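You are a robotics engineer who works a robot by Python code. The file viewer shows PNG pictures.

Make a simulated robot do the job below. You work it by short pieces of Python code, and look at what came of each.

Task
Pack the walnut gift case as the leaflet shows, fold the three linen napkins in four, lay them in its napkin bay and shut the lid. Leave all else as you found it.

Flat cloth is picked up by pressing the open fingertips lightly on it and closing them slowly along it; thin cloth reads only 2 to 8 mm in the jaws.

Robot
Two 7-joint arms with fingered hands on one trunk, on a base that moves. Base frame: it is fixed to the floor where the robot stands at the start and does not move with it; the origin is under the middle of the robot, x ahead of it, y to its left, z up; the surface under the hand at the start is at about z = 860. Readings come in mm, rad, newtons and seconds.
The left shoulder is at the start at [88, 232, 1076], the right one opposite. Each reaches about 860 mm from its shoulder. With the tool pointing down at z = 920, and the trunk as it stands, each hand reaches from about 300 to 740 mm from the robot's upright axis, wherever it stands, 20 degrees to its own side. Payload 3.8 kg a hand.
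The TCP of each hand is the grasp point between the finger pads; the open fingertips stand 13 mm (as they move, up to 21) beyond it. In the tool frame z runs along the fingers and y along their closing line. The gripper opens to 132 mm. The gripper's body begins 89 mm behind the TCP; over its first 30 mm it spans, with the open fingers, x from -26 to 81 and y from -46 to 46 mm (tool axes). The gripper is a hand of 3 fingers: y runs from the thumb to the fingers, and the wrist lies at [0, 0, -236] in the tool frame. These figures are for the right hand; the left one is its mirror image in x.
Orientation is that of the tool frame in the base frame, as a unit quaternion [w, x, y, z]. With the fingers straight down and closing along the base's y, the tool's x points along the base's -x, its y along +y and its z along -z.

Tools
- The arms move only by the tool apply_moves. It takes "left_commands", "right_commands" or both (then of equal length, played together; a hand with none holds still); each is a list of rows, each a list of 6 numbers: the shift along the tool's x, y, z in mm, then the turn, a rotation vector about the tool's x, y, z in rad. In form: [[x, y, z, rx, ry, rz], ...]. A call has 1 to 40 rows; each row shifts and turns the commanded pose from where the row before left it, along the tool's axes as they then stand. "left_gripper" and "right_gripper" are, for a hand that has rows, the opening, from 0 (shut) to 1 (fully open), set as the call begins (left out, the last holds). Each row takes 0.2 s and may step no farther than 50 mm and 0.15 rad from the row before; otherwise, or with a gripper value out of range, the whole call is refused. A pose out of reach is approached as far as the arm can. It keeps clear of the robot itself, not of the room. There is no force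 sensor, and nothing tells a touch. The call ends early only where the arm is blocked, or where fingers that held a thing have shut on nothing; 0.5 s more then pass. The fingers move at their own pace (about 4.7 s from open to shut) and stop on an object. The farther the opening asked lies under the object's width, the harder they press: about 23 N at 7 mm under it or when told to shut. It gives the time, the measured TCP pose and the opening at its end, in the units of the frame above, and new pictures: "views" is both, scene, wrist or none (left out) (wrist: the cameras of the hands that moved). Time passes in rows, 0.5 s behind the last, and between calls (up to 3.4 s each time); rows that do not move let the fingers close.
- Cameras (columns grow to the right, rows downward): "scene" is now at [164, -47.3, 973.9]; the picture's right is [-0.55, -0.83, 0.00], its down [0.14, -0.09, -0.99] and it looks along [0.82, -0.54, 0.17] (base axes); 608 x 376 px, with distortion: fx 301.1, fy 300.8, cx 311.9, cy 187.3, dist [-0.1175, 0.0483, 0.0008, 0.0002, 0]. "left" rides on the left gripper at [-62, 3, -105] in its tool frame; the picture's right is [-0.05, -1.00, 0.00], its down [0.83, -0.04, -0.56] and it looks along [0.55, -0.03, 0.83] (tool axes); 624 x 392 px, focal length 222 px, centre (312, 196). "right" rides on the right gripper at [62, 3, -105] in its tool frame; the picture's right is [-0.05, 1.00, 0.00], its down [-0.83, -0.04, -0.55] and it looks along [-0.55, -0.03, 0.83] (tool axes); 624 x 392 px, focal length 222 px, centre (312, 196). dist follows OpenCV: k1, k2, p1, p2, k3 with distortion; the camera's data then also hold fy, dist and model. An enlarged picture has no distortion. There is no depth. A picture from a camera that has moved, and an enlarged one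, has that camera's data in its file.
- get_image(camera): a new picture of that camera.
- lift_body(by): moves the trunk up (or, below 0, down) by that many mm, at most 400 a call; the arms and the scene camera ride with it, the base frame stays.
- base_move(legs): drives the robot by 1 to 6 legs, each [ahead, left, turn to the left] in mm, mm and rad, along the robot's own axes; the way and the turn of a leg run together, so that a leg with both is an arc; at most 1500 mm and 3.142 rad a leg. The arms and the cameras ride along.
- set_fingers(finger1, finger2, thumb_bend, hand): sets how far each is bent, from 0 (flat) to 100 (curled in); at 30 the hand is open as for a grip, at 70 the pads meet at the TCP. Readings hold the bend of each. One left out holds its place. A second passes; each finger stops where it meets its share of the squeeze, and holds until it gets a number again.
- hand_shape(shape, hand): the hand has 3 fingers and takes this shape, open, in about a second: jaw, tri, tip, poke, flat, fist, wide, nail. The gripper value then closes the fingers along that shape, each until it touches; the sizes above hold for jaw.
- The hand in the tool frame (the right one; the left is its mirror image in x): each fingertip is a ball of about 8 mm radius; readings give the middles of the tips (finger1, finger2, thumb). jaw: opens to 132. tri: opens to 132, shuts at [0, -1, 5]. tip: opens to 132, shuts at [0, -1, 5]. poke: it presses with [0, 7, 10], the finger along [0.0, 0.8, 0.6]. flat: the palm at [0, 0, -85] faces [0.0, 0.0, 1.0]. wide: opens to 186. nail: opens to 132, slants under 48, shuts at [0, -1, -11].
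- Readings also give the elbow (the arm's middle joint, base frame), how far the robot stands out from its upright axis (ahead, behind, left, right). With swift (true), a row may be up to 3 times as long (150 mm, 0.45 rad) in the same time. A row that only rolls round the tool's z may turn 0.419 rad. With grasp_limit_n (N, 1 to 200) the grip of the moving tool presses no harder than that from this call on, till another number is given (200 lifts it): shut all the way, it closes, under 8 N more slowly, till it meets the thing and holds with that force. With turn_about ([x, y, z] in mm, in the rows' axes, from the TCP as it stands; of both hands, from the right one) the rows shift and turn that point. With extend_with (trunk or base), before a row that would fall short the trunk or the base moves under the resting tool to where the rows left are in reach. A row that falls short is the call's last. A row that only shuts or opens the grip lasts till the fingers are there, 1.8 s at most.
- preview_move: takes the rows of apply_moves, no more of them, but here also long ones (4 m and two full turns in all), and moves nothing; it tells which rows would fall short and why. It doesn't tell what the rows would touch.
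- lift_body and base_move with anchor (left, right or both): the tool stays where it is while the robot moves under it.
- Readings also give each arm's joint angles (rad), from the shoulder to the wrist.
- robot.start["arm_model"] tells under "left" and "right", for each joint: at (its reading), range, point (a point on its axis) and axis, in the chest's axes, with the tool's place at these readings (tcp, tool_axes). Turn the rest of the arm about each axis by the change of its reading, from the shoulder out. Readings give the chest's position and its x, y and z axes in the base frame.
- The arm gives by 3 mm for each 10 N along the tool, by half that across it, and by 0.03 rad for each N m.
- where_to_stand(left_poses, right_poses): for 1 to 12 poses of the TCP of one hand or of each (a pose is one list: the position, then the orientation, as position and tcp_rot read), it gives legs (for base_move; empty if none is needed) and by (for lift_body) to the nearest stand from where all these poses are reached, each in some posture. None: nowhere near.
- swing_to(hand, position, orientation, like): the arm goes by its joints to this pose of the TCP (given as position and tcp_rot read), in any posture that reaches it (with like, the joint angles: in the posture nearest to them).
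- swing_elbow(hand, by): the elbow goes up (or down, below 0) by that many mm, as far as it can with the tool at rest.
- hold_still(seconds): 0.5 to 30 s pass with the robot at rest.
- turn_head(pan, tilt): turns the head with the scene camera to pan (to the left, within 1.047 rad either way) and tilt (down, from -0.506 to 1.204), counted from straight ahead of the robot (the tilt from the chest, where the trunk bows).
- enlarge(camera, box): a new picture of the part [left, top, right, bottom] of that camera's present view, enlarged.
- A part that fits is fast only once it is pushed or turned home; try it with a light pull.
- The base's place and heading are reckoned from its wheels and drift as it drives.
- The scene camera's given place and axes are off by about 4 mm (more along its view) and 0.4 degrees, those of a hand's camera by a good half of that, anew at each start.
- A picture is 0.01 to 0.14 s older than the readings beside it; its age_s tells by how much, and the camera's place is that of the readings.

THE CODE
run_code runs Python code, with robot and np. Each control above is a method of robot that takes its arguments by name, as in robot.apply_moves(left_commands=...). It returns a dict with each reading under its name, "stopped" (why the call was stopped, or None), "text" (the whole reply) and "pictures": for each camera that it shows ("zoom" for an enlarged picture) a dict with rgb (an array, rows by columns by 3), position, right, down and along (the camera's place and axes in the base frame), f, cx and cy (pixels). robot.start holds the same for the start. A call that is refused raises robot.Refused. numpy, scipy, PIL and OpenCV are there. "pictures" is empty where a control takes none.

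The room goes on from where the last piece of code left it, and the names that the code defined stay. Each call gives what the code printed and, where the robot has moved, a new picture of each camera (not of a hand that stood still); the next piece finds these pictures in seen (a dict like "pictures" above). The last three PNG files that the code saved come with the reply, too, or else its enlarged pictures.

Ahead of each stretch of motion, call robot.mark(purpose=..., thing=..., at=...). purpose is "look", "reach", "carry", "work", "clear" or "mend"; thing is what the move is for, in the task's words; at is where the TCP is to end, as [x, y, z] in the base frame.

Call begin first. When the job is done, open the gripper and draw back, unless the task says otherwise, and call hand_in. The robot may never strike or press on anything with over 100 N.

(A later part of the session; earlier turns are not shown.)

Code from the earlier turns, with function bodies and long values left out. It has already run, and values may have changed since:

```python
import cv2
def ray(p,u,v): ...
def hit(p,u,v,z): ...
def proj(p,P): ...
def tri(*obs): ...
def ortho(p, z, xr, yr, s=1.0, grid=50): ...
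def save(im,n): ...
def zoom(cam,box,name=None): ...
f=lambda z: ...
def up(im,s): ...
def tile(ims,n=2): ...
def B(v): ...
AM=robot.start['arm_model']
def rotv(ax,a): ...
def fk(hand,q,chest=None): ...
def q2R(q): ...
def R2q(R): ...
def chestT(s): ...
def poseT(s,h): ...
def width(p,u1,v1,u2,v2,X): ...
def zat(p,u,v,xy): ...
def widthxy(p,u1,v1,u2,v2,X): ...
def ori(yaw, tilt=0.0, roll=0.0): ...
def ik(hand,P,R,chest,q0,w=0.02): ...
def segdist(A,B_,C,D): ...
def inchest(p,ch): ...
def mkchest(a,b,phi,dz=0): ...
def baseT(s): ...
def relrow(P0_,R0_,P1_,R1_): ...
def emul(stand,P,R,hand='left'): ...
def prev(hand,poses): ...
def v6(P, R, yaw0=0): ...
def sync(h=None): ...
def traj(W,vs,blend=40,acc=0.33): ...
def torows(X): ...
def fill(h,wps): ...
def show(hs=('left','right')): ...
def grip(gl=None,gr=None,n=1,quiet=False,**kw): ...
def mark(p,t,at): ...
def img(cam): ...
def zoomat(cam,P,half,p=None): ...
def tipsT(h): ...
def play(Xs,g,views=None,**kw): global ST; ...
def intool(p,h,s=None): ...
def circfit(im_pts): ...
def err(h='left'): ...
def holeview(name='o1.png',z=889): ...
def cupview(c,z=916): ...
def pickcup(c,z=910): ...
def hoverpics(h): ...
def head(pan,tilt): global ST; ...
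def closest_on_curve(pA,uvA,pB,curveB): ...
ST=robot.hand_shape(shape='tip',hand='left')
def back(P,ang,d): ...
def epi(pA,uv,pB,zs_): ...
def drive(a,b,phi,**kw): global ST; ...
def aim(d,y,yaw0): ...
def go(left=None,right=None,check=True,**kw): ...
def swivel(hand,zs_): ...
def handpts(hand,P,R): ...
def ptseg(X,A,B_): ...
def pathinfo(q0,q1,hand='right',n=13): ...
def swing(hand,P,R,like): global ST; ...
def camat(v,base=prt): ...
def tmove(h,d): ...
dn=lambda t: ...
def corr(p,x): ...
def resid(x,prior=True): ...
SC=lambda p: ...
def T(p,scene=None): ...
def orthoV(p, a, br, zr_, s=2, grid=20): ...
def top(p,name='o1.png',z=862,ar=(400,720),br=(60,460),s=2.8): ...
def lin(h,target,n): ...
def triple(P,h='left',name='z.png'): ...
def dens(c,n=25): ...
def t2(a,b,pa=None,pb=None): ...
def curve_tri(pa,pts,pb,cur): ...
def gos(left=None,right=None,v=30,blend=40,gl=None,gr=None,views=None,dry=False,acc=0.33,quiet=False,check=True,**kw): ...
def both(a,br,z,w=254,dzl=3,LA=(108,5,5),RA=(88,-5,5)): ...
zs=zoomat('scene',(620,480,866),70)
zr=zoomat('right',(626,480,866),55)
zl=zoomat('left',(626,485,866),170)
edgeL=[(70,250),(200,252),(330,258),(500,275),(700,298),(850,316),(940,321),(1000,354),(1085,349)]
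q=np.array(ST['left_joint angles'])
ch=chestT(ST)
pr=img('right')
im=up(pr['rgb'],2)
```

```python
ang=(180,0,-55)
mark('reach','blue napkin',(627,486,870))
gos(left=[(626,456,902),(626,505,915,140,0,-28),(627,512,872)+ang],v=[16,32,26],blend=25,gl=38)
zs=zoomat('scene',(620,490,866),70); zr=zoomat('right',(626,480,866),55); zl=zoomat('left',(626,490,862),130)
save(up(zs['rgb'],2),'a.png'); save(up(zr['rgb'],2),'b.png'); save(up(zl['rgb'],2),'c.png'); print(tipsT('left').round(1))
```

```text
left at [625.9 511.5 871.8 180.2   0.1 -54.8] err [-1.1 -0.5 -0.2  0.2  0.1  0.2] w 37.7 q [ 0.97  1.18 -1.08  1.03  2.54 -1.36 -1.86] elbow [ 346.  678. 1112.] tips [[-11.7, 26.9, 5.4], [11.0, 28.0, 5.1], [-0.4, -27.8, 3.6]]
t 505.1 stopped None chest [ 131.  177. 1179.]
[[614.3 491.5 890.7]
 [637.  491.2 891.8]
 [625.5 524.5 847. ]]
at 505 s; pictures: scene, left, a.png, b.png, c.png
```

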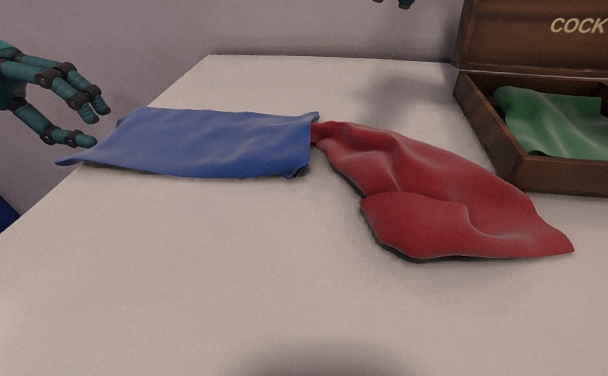

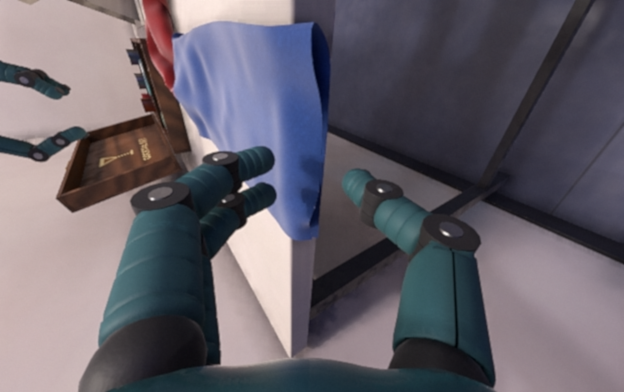

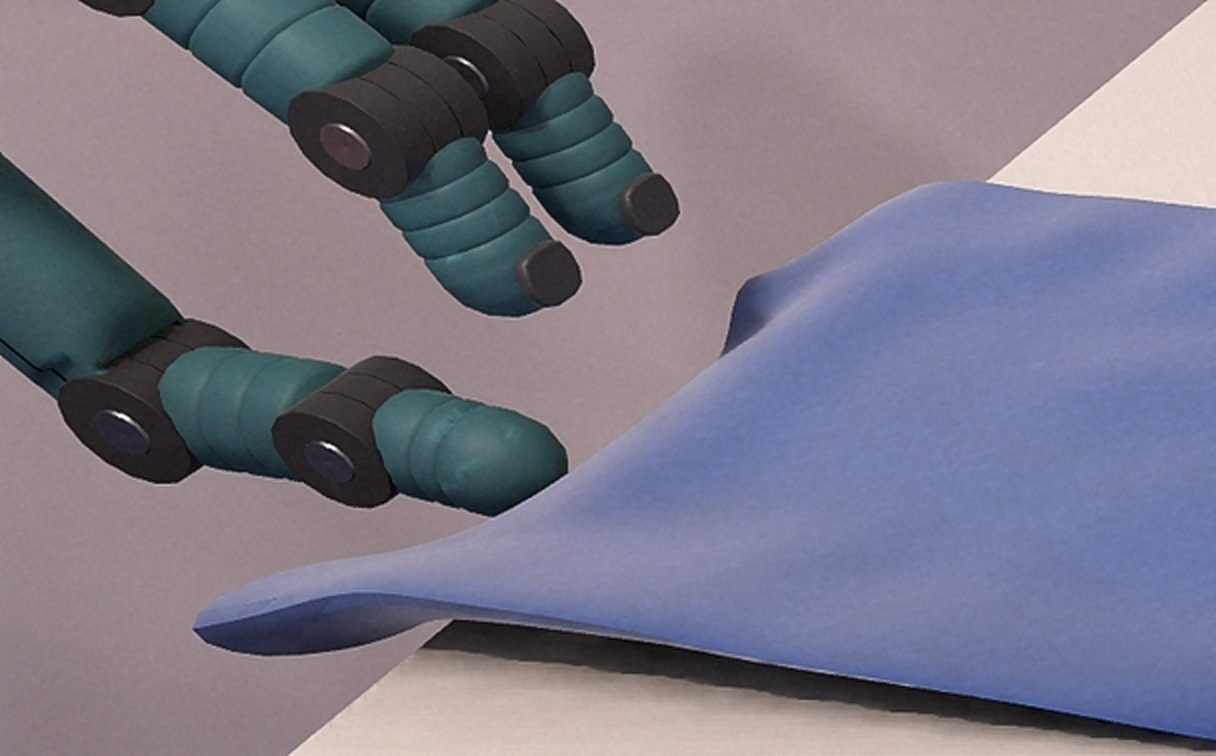

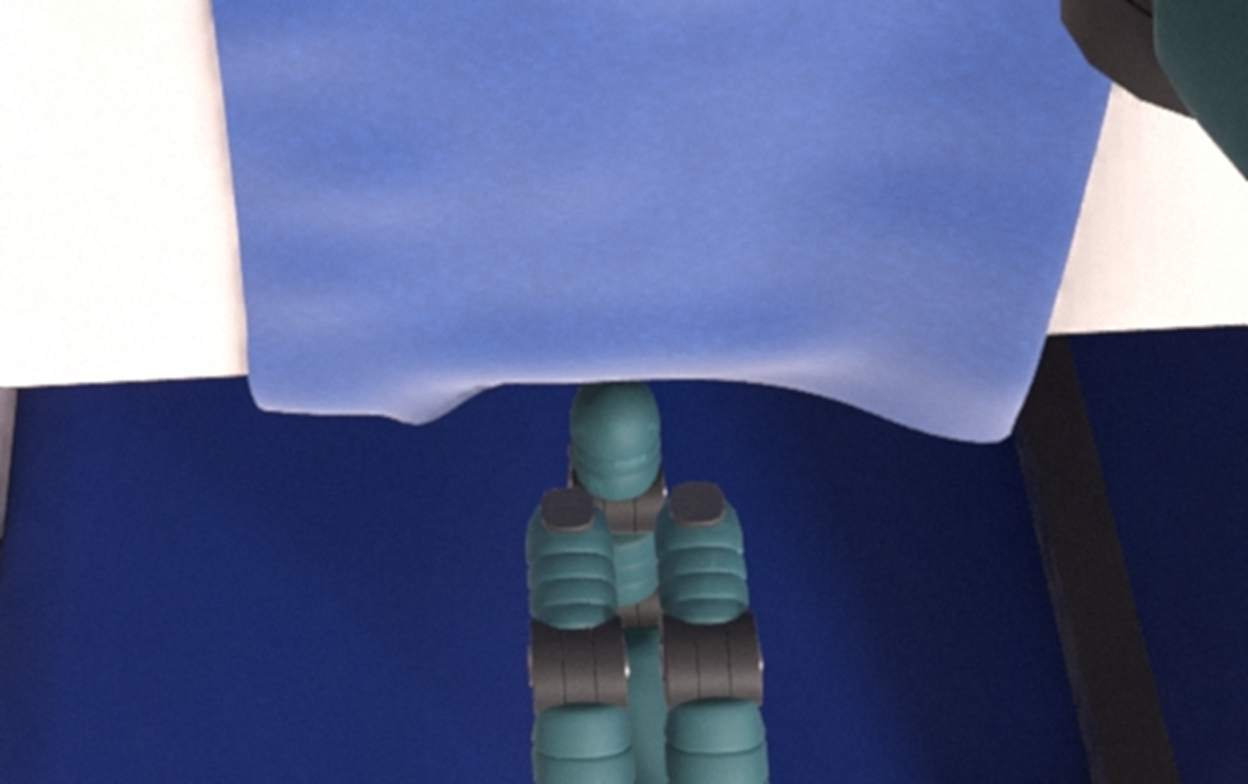

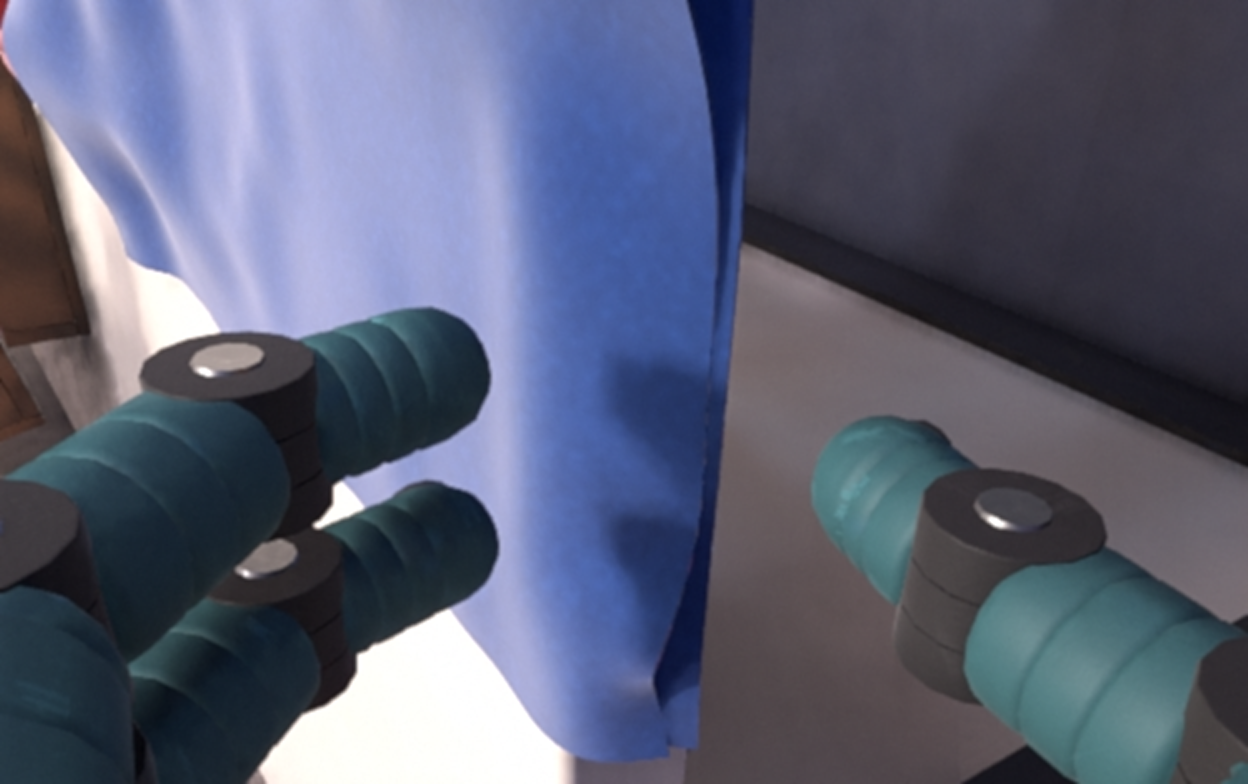

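```python
print(zl['position'])
for nm,pts in (('top',[(716,250),(713,350),(703,470),(690,570)]),('bot',[(742,250),(733,350),(722,470),(712,570)])):
  for u,v in pts:
    o,d=ray(zl,u/2,v/2); print(nm,(u,v),[ (o+d*(b-o[1])/d[1]).round(0) for b in (488,492,496)])
print('table side bottom edge', [ (lambda o,d:(o+d*(476-o[1])/d[1]).round(0))(*ray(zl,u/2,v/2)) for u,v in [(572,775),(685,775)]])
print(tri((zs,97,314),(img('left'),313,22)))
```

```text
[564.43 596.16 934.4 ]
top (716, 250) [array([610., 488., 847.]), array([608., 492., 850.]), array([607., 496., 854.])]
top (713, 350) [array([624., 488., 846.]), array([622., 492., 849.]), array([620., 496., 853.])]
top (703, 470) [array([644., 488., 846.]), array([641., 492., 849.]), array([638., 496., 853.])]
top (690, 570) [array([662., 488., 847.]), array([658., 492., 850.]), array([654., 496., 854.])]
bot (742, 250) [array([611., 488., 843.]), array([609., 492., 846.]), array([607., 496., 849.])]
bot (733, 350) [array([625., 488., 843.]), array([623., 492., 846.]), array([621., 496., 849.])]
bot (722, 470) [array([645., 488., 843.]), array([642., 492., 846.]), array([639., 496., 849.])]
bot (712, 570) [array([663., 488., 843.]), array([660., 492., 846.]), array([656., 496., 849.])]
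table side bottom edge [array([710., 476., 862.]), array([725., 476., 835.])]
(array([554.55, 503.11, 867.42]), [1.8, 1.8])
at 505 s; pictures: none, as the robot has not moved
```

```python
gos(left=[(627,500,859),(627,472,859)],v=[10,8],blend=8,gl=46,quiet=True)
z1=zoomat('left',(626,488,858),110)
play({'left':lin('left',(627,479.5,867),4)},{'left':25}); show(['left']); print(tipsT('left').round(1))
zs=zoomat('scene',(620,490,866),60); zl=zoomat('left',(626,488,860),110)
save(up(z1['rgb'],2),'a.png'); save(up(zs['rgb'],2),'b.png'); save(up(zl['rgb'],2),'c.png')
```

```text
left at [625.7 479.1 867.1 180.2   0.  -54.7] err [-1.3 -0.4  0.1  0.2  0.   0.3] w 21.8 q [ 0.95  1.18 -1.06  1.13  2.51 -1.27 -1.8 ] elbow [ 345.  677. 1107.] tips [[-12.2, 17.5, 4.6], [11.9, 17.4, 5.4], [-0.1, -19.2, 3.9]]
t 508.0 stopped None chest [ 131.  177. 1179.]
[[613.6 465.2 878.7]
 [637.7 464.6 878.2]
 [625.6 487.  849.2]]
at 508 s; pictures: scene, left, a.png, b.png, c.png
```

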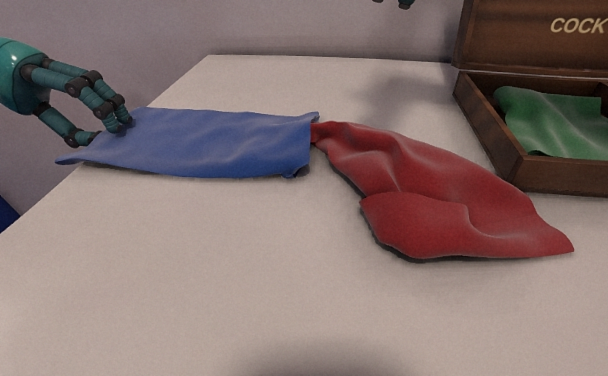

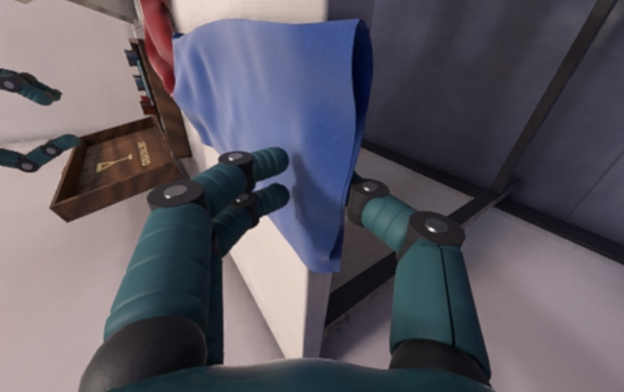

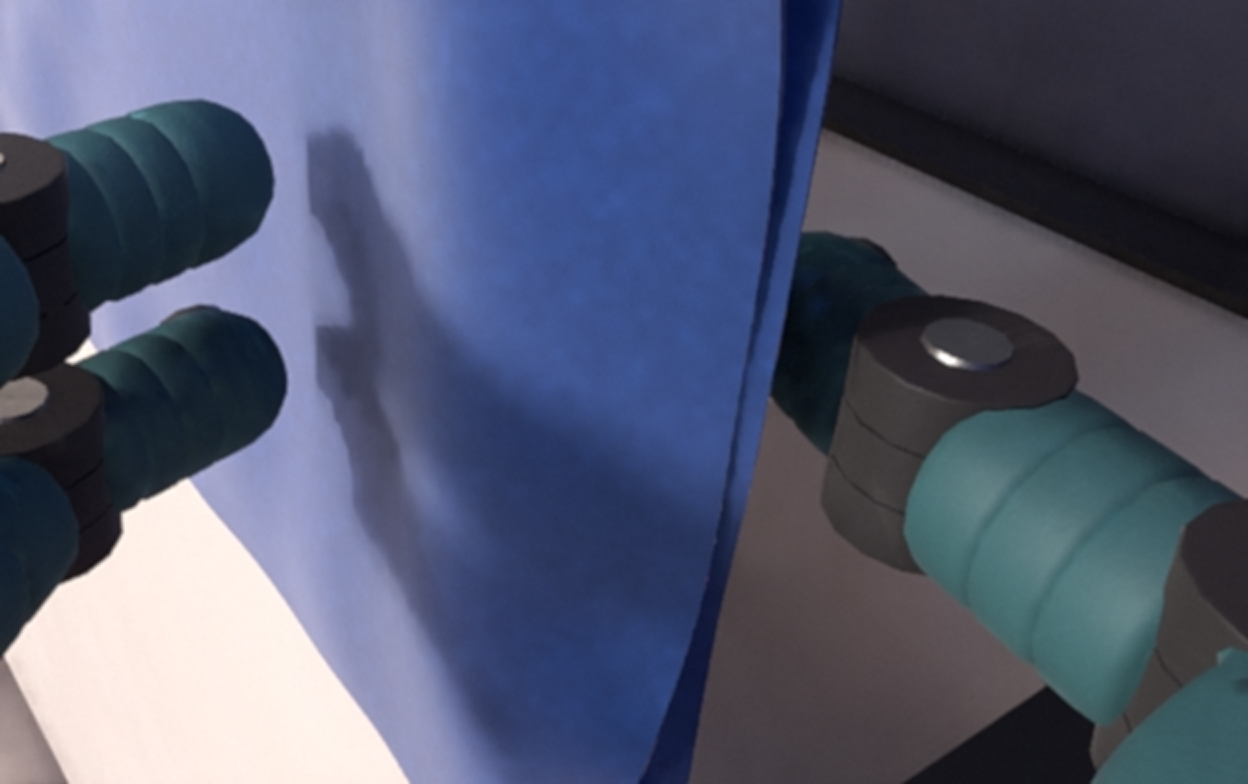

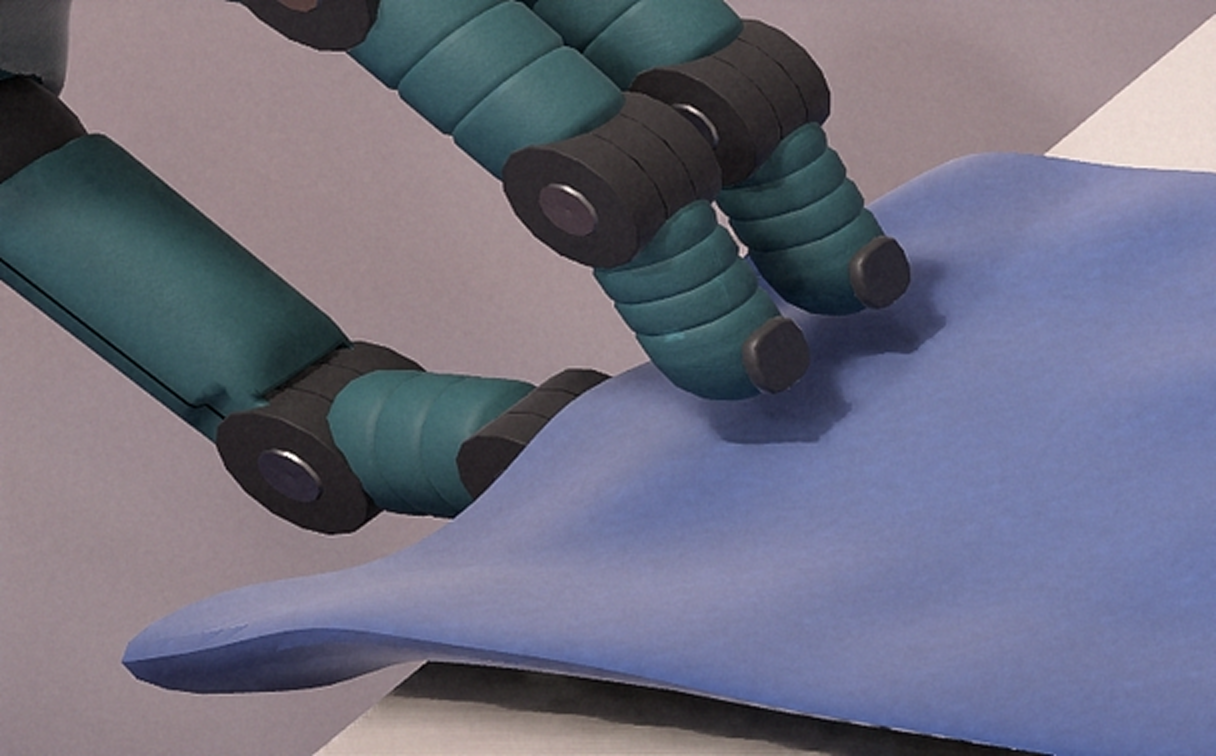

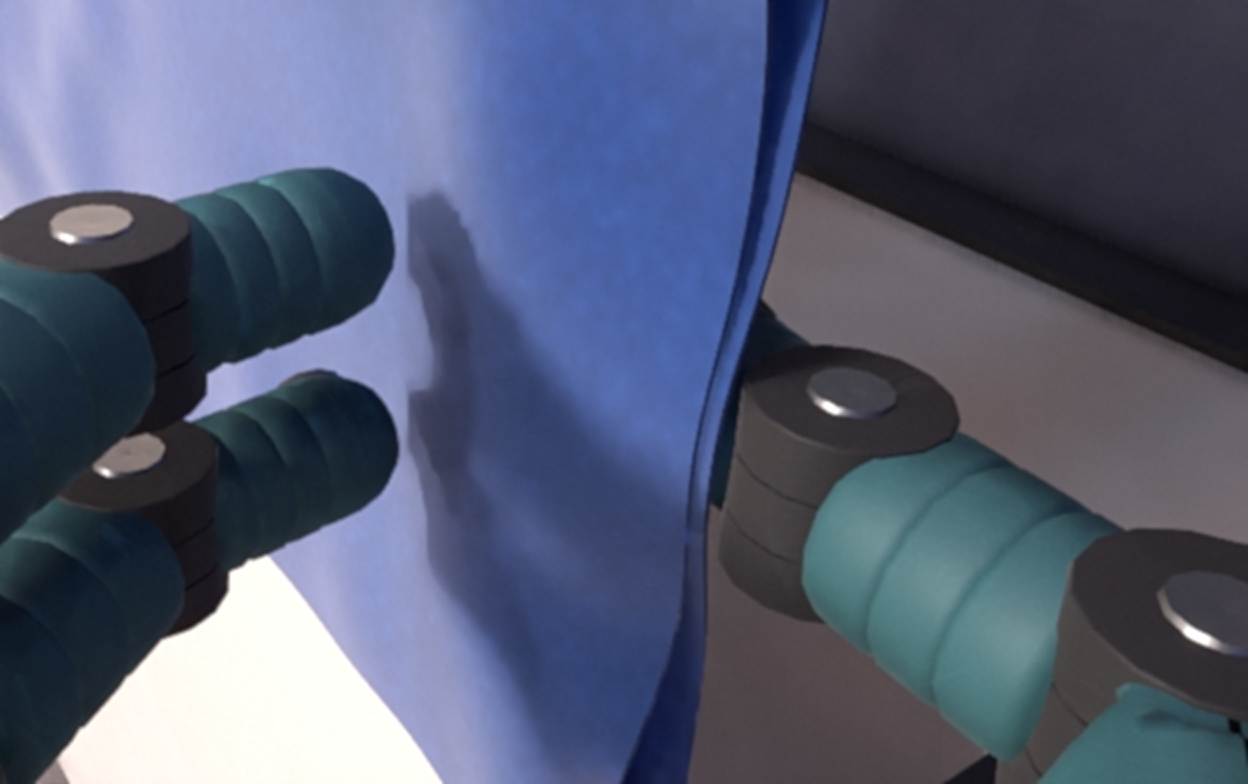

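```python
X=lin('left',(627,486.5,872),3); X=np.vstack([X,[X[-1]]*3])
play({'left':X},{'left':0}); show(['left']); print(tipsT('left').round(1))
zs=zoomat('scene',(620,490,866),60); zl=zoomat('left',(626,488,866),110)
save(up(zs['rgb'],2),'b.png'); save(up(zl['rgb'],2),'c.png')
```

```text
left at [626.1 485.9 872.7 180.1   0.1 -54.8] err [-0.9 -0.6  0.7  0.1  0.1  0.2] w 0.0 q [ 0.95  1.18 -1.06  1.12  2.52 -1.3  -1.8 ] elbow [ 344.  678. 1110.] tips [[-12.2, 7.0, 7.2], [12.3, 5.8, 5.2], [-0.2, -7.0, 4.8]]
t 509.8 stopped None chest [ 131.  177. 1179.]
[[613.9 476.  874.2]
 [638.4 478.3 874.5]
 [625.9 486.  864.2]]
at 510 s; pictures: scene, left, b.png, c.png
```

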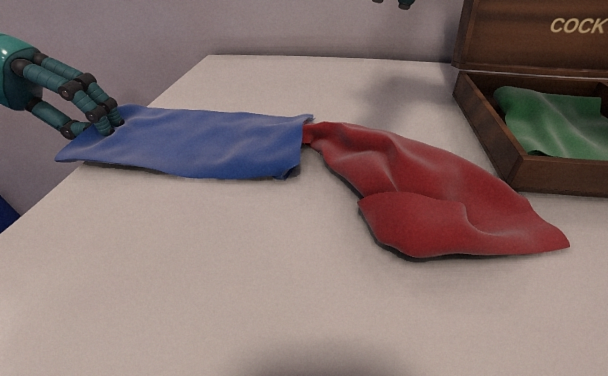

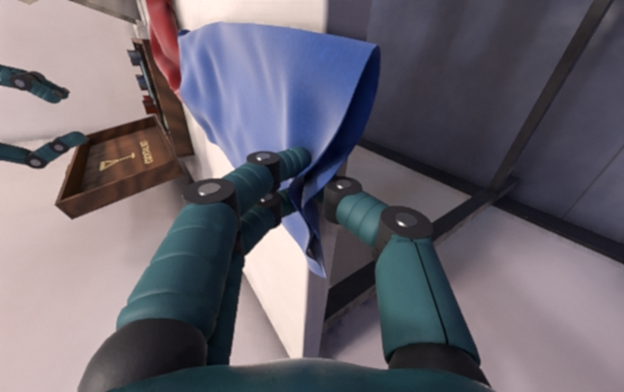

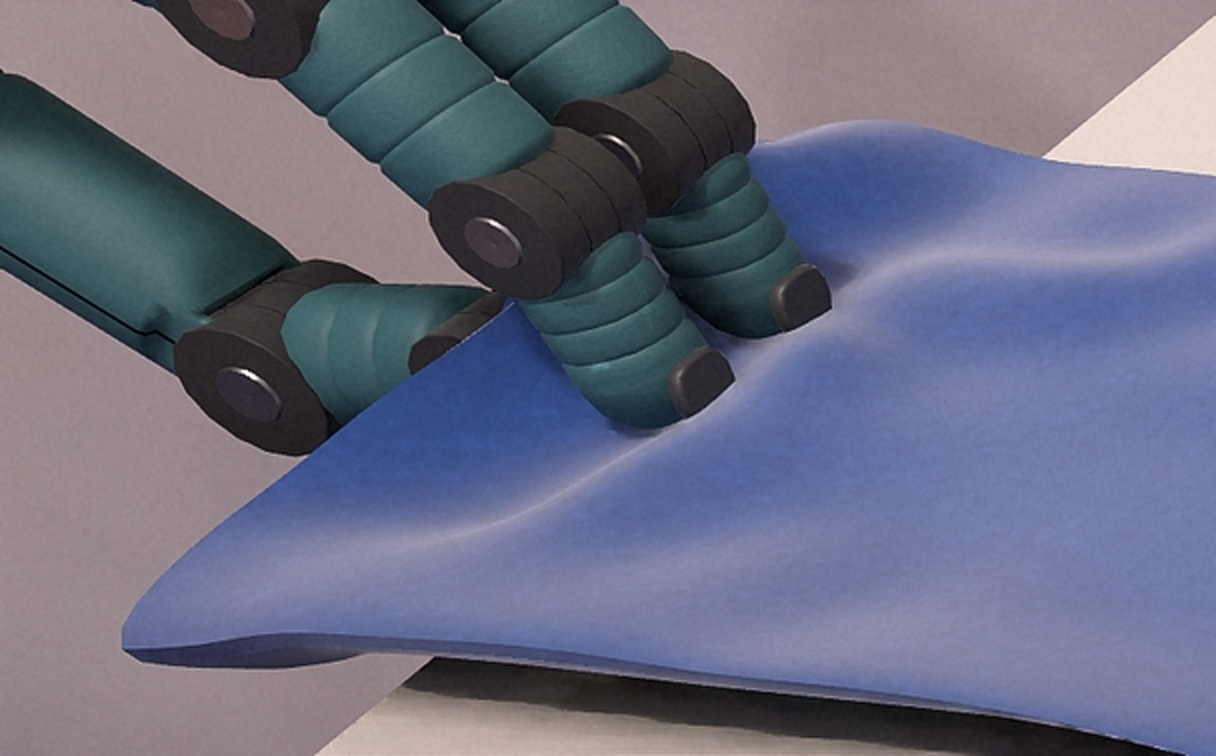

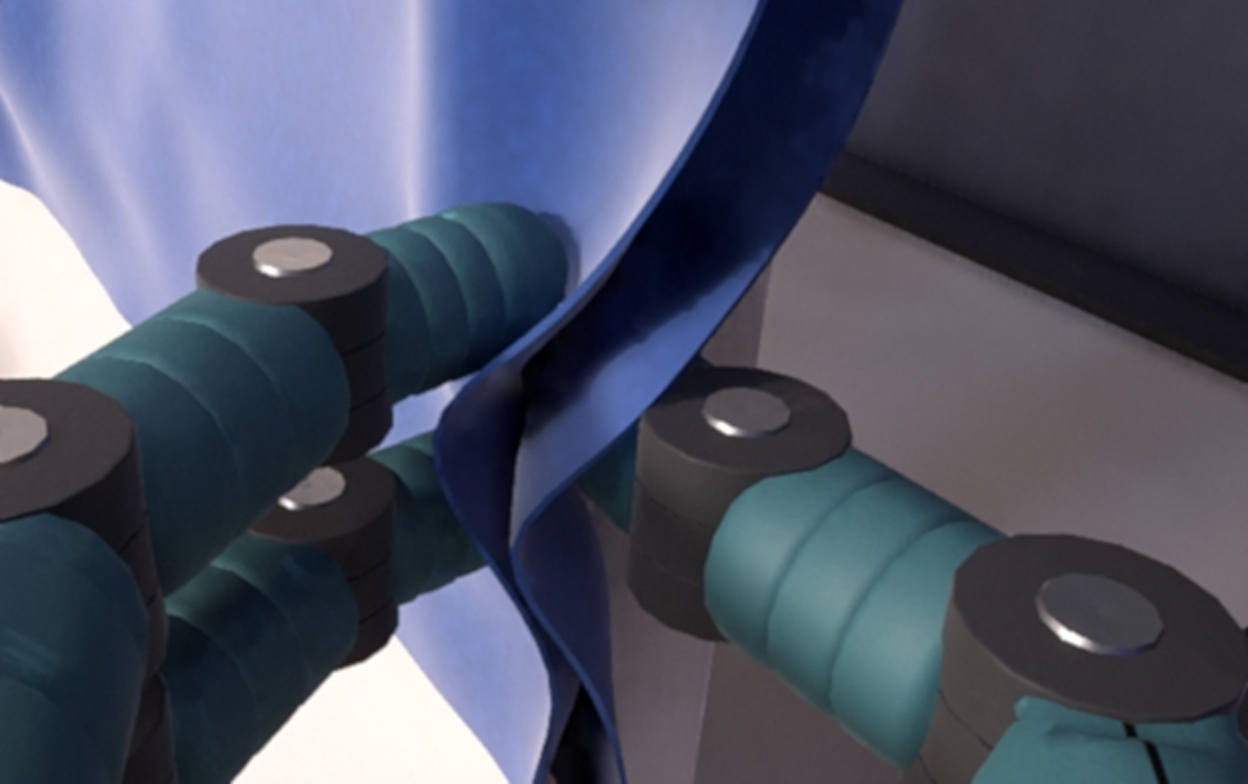

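```python
mark('work','blue napkin',(627,606,900))
gos(left=[(627,520,884,180,0,-50),(627,606,900,180,0,-33)],v=[16,18],blend=25)
ps=img('scene'); pr=img('right'); pl=img('left')
save(tile([ortho(ps,866,(430,780),(100,640),1.6),ortho(pr,866,(430,780),(100,640),1.6)],1),'a.png')
```

```text
left at [626.2 606.1 899.9 180.2  -0.2 -33.1] err [-0.8  0.1 -0.1  0.2 -0.2 -0.1] w 0.0 q [ 1.12  1.33 -1.16  1.07  2.26 -1.4  -1.74] elbow [ 338.  693. 1166.] tips [[-11.5, 5.0, 5.8], [12.3, 5.1, 4.9], [0.1, -5.0, 4.4]]
t 512.2 stopped None chest [ 132.  177. 1178.]
at 512 s; pictures: scene, left, a.png
```

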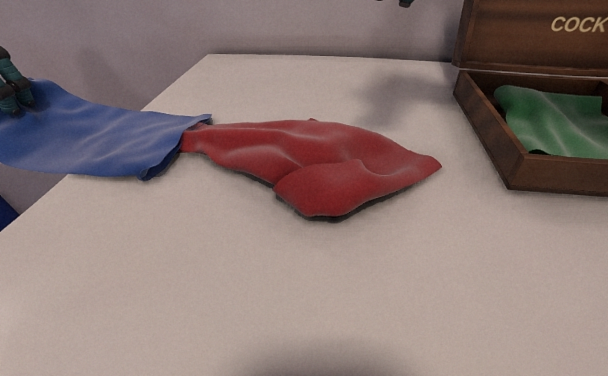

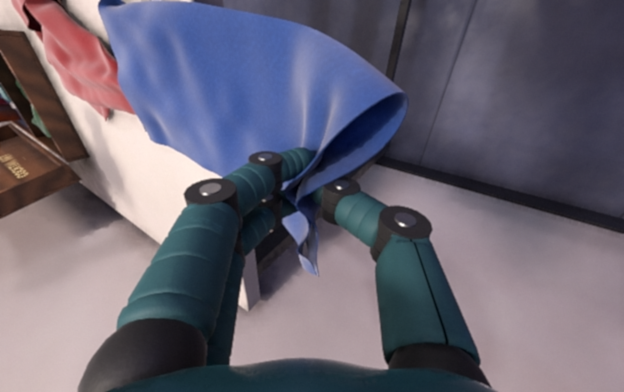

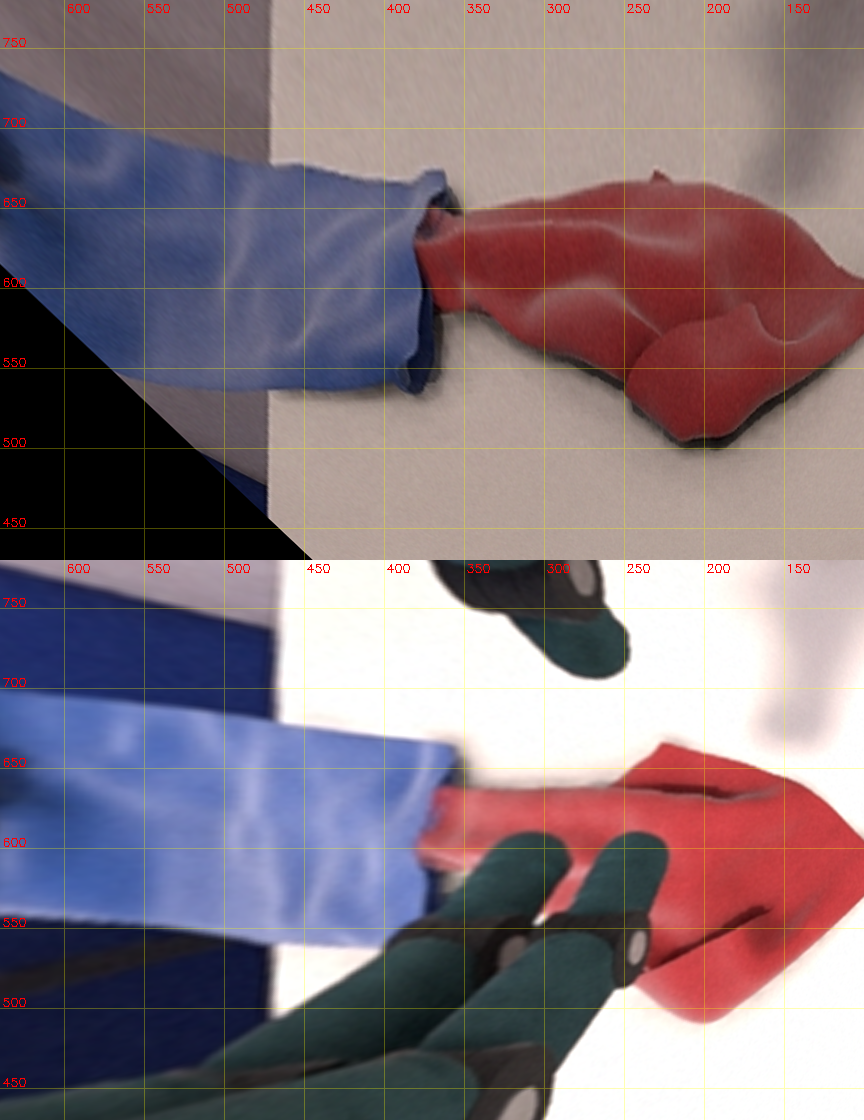

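```python
zs=zoomat('scene',(600,400,866),85); zr=zoomat('right',(600,390,866),95)
save(up(zs['rgb'],2),'a.png'); save(up(zr['rgb'],2),'b.png')
```

```text
at 512 s; pictures: a.png, b.png
```

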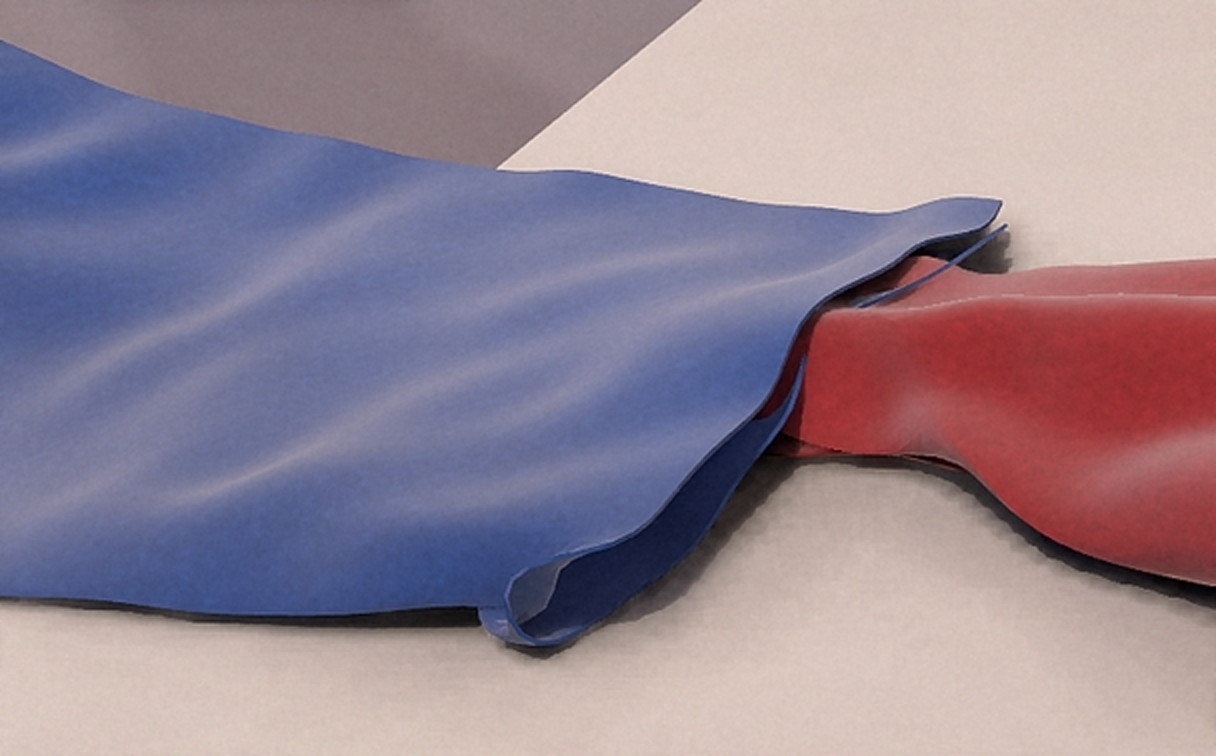

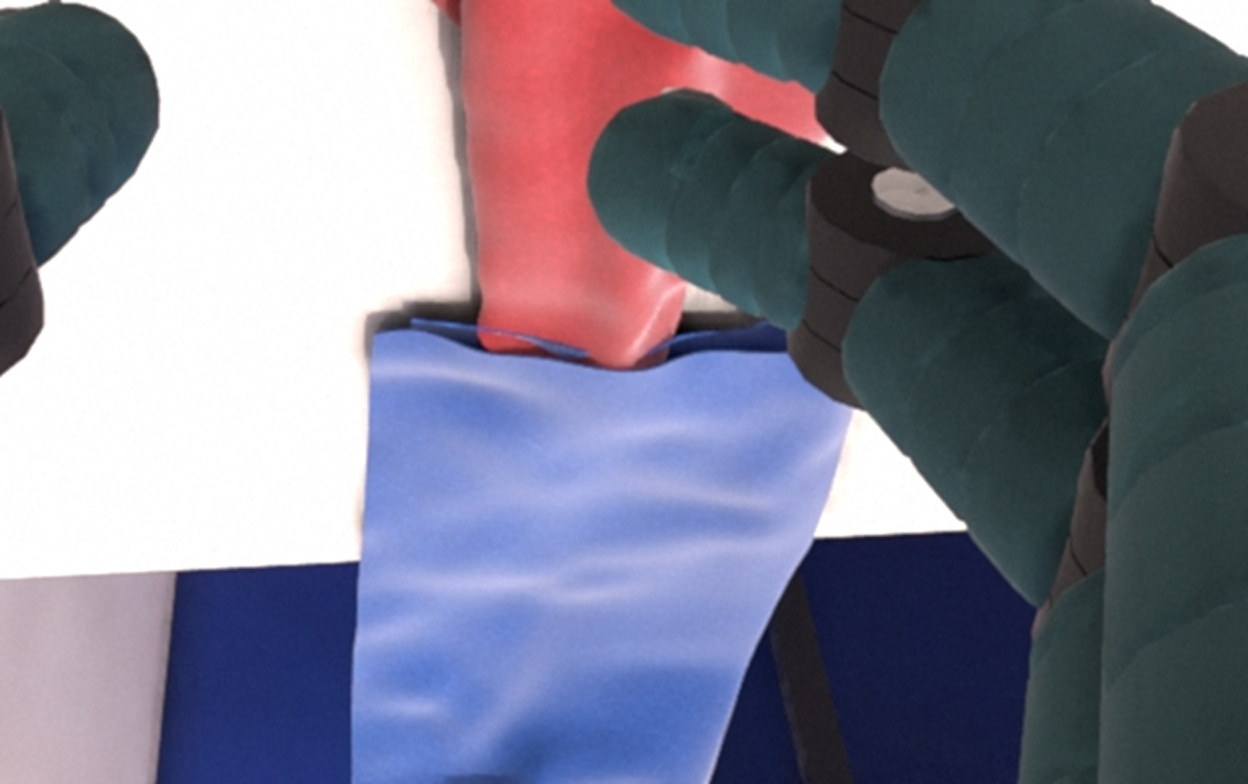

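```python
print(t2((1008,226),(413,319),zs,zr)); print(t2((1002,201),(376,333),zs,zr))
curve_tri(zs,[(930,243),(880,270),(830,300),(790,360),(760,410),(700,470)],zr,[(376,333),(420,335),(480,350),(550,362),(620,370),(660,363),(720,351),(780,351)])
for u,v,z in [(540,646,863),(600,620,864),(480,608,866),(515,580,878),(250,615,866),(10,598,866),(500,170,866),(700,192,867),(880,212,868)]: print((u,v),hit(zs,u/2,v/2,z).round(0))
for u,v,z in [(372,400,868),(360,560,866),(815,540,868),(850,415,874)]: print('r',(u,v),hit(zr,u/2,v/2,z).round(0))
```

```text
(array([654.12, 351.66, 869.87]), [1.1, 1.1])
(array([663.93, 356.54, 869.64]), [1.2, 1.2])
(930, 243) [626. 353. 882.] 0.0
(880, 270) [607. 353. 888.] 0.0
(830, 300) [605. 361. 882.] 0.8
(790, 360) [614. 379. 864.] 0.0
(760, 410) [584. 367. 874.] 0.0
(700, 470) [638. 423. 821.] 0.0
(540, 646) [536. 382. 863.]
(600, 620) [542. 375. 864.]
(480, 608) [540. 393. 866.]
(515, 580) [533. 378. 878.]
(250, 615) [535. 426. 866.]
(10, 598) [535. 465. 866.]
(500, 170) [675. 469. 866.]
(700, 192) [668. 422. 867.]
(880, 212) [662. 382. 868.]
r (372, 400) [667. 384. 868.]
r (360, 560) [678. 467. 866.]
r (815, 540) [539. 467. 868.]
r (850, 415) [540. 396. 874.]
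at 512 s; pictures: none, as the robot has not moved
```

```python
mark('work','blue napkin',(601,381,891))
gos(left=[(622,585,945,178,0,-24),(614,520,975,176,0,-8),(607,450,962,174,0,8),(603,402,920,172,0,16)],v=[20,22,22,16],blend=30)
zs=zoomat('scene',(600,430,880),110); zr=zoomat('right',(600,420,866),110)
save(up(zs['rgb'],2),'a.png'); save(up(zr['rgb'],2),'b.png')
```

```text
left at [602.5 401.7 919.9 172.3   0.   15.8] err [-0.5 -0.3 -0.1  0.3  0.  -0.2] w 0.0 q [ 1.56  0.97 -1.43  1.79  1.44 -1.6  -0.56] elbow [ 442.  589. 1207.] tips [[-11.5, 5.0, 5.8], [12.4, 6.1, 4.5], [-0.2, -3.9, 4.0]]
t 515.7 stopped None chest [ 130.  177. 1180.]
at 516 s; pictures: scene, left, a.png, b.png
```

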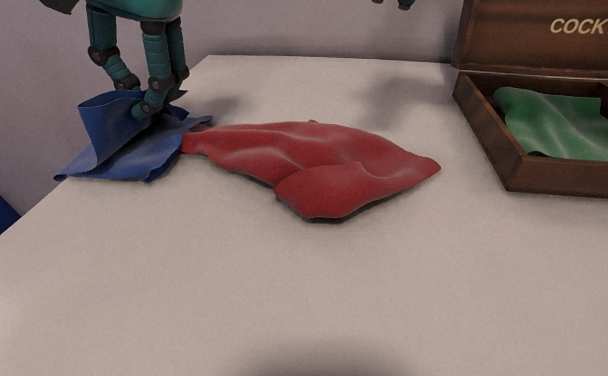

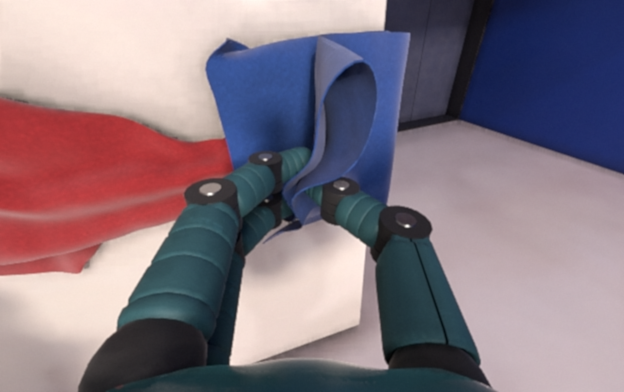

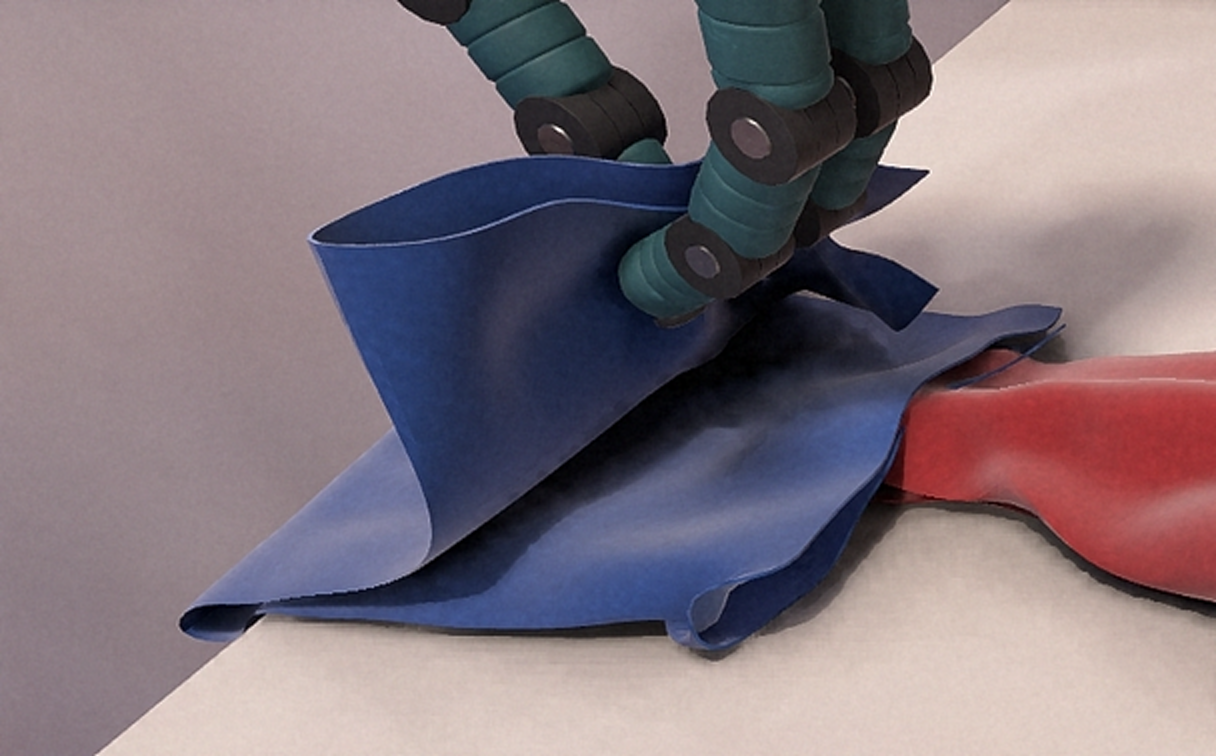

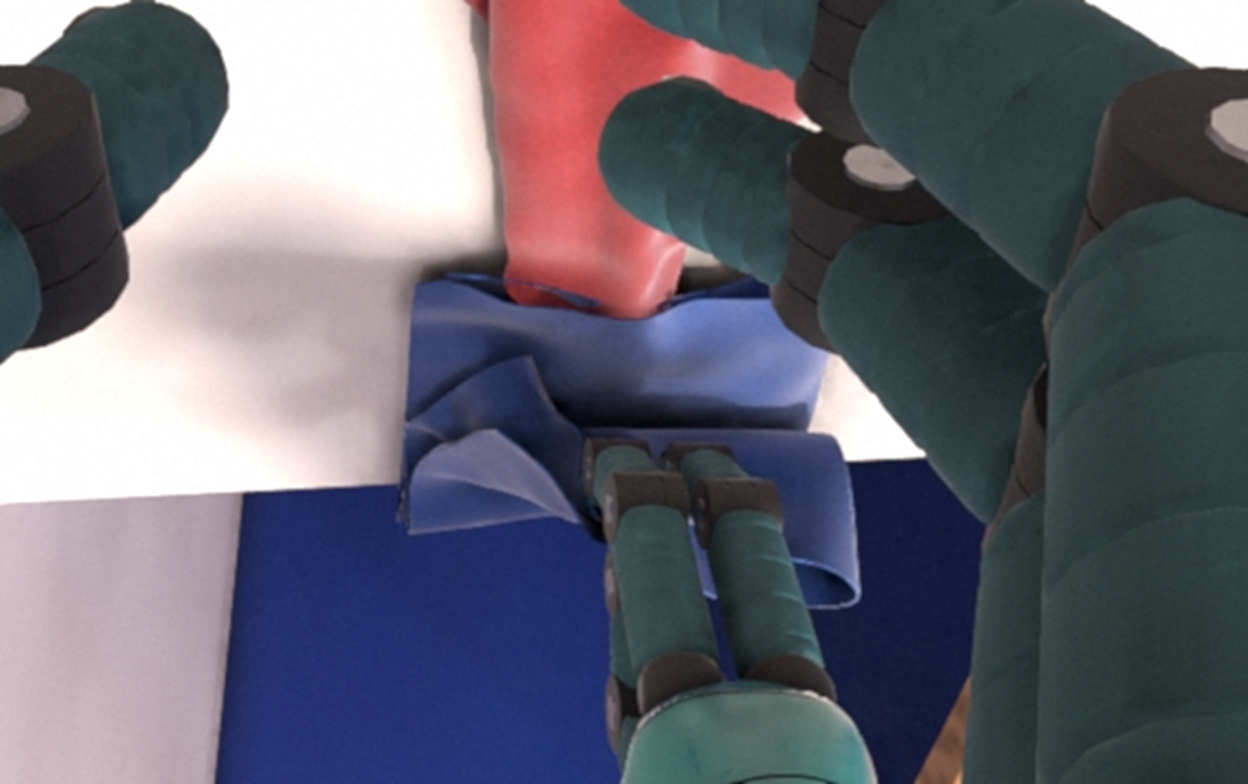

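```python
for a_,b_ in [((900,330),(528,356)),((938,290),(405,424)),((928,171),(408,533)),((310,238),(858,600)),((180,625),(850,490))]: print(a_,t2(a_,b_,zs,zr))
pl=img('left'); print(hit(pl,409,33,866), hit(pl,394,190,866))
```

```text
(900, 330) (array([631.9 , 380.85, 879.12]), [1.0, 1.0])
(938, 290) (array([670.21, 396.36, 878.13]), [9.1, 9.1])
(928, 171) (array([668.92, 389.91, 914.62]), [13.2, 13.2])
(310, 238) (array([543.34, 422.38, 941.57]), [1.2, 1.2])
(180, 625) (array([520.74, 473.15, 874.55]), [0.6, 0.6])
[541.07 488.45 866.  ] [666.01 496.93 866.  ]
at 516 s; pictures: none, as the robot has not moved
```

```python
for a_ in [(900,330),(938,290),(928,171),(830,236)]:
    print(a_,[(b_,t2(a_,b_,zs,zr)[0].round(0).tolist(),t2(a_,b_,zs,zr)[1][0]) for b_ in [(528,356),(405,424),(495,430),(565,415),(408,533),(412,470)] if t2(a_,b_,zs,zr)[1][0]<4])
zs2=zoomat('scene',(635,392,895),50); zr2=zoomat('right',(635,392,895),52); zl2=zoomat('left',(635,392,895),60)
save(up(zs2['rgb'],2),'a.png'); save(up(zr2['rgb'],2),'b.png'); save(up(zl2['rgb'],2),'c.png')
```

```text
(900, 330) [((528, 356), [632.0, 381.0, 879.0], 1.0)]
(938, 290) [((528, 356), [632.0, 368.0, 889.0], 1.6)]
(928, 171) [((405, 424), [670.0, 384.0, 900.0], 2.2), ((495, 430), [643.0, 369.0, 913.0], 1.2), ((565, 415), [625.0, 357.0, 920.0], 3.0)]
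(830, 236) [((405, 424), [672.0, 416.0, 880.0], 3.4), ((495, 430), [643.0, 397.0, 895.0], 2.2), ((412, 470), [671.0, 419.0, 887.0], 3.8)]
at 516 s; pictures: a.png, b.png, c.png
```

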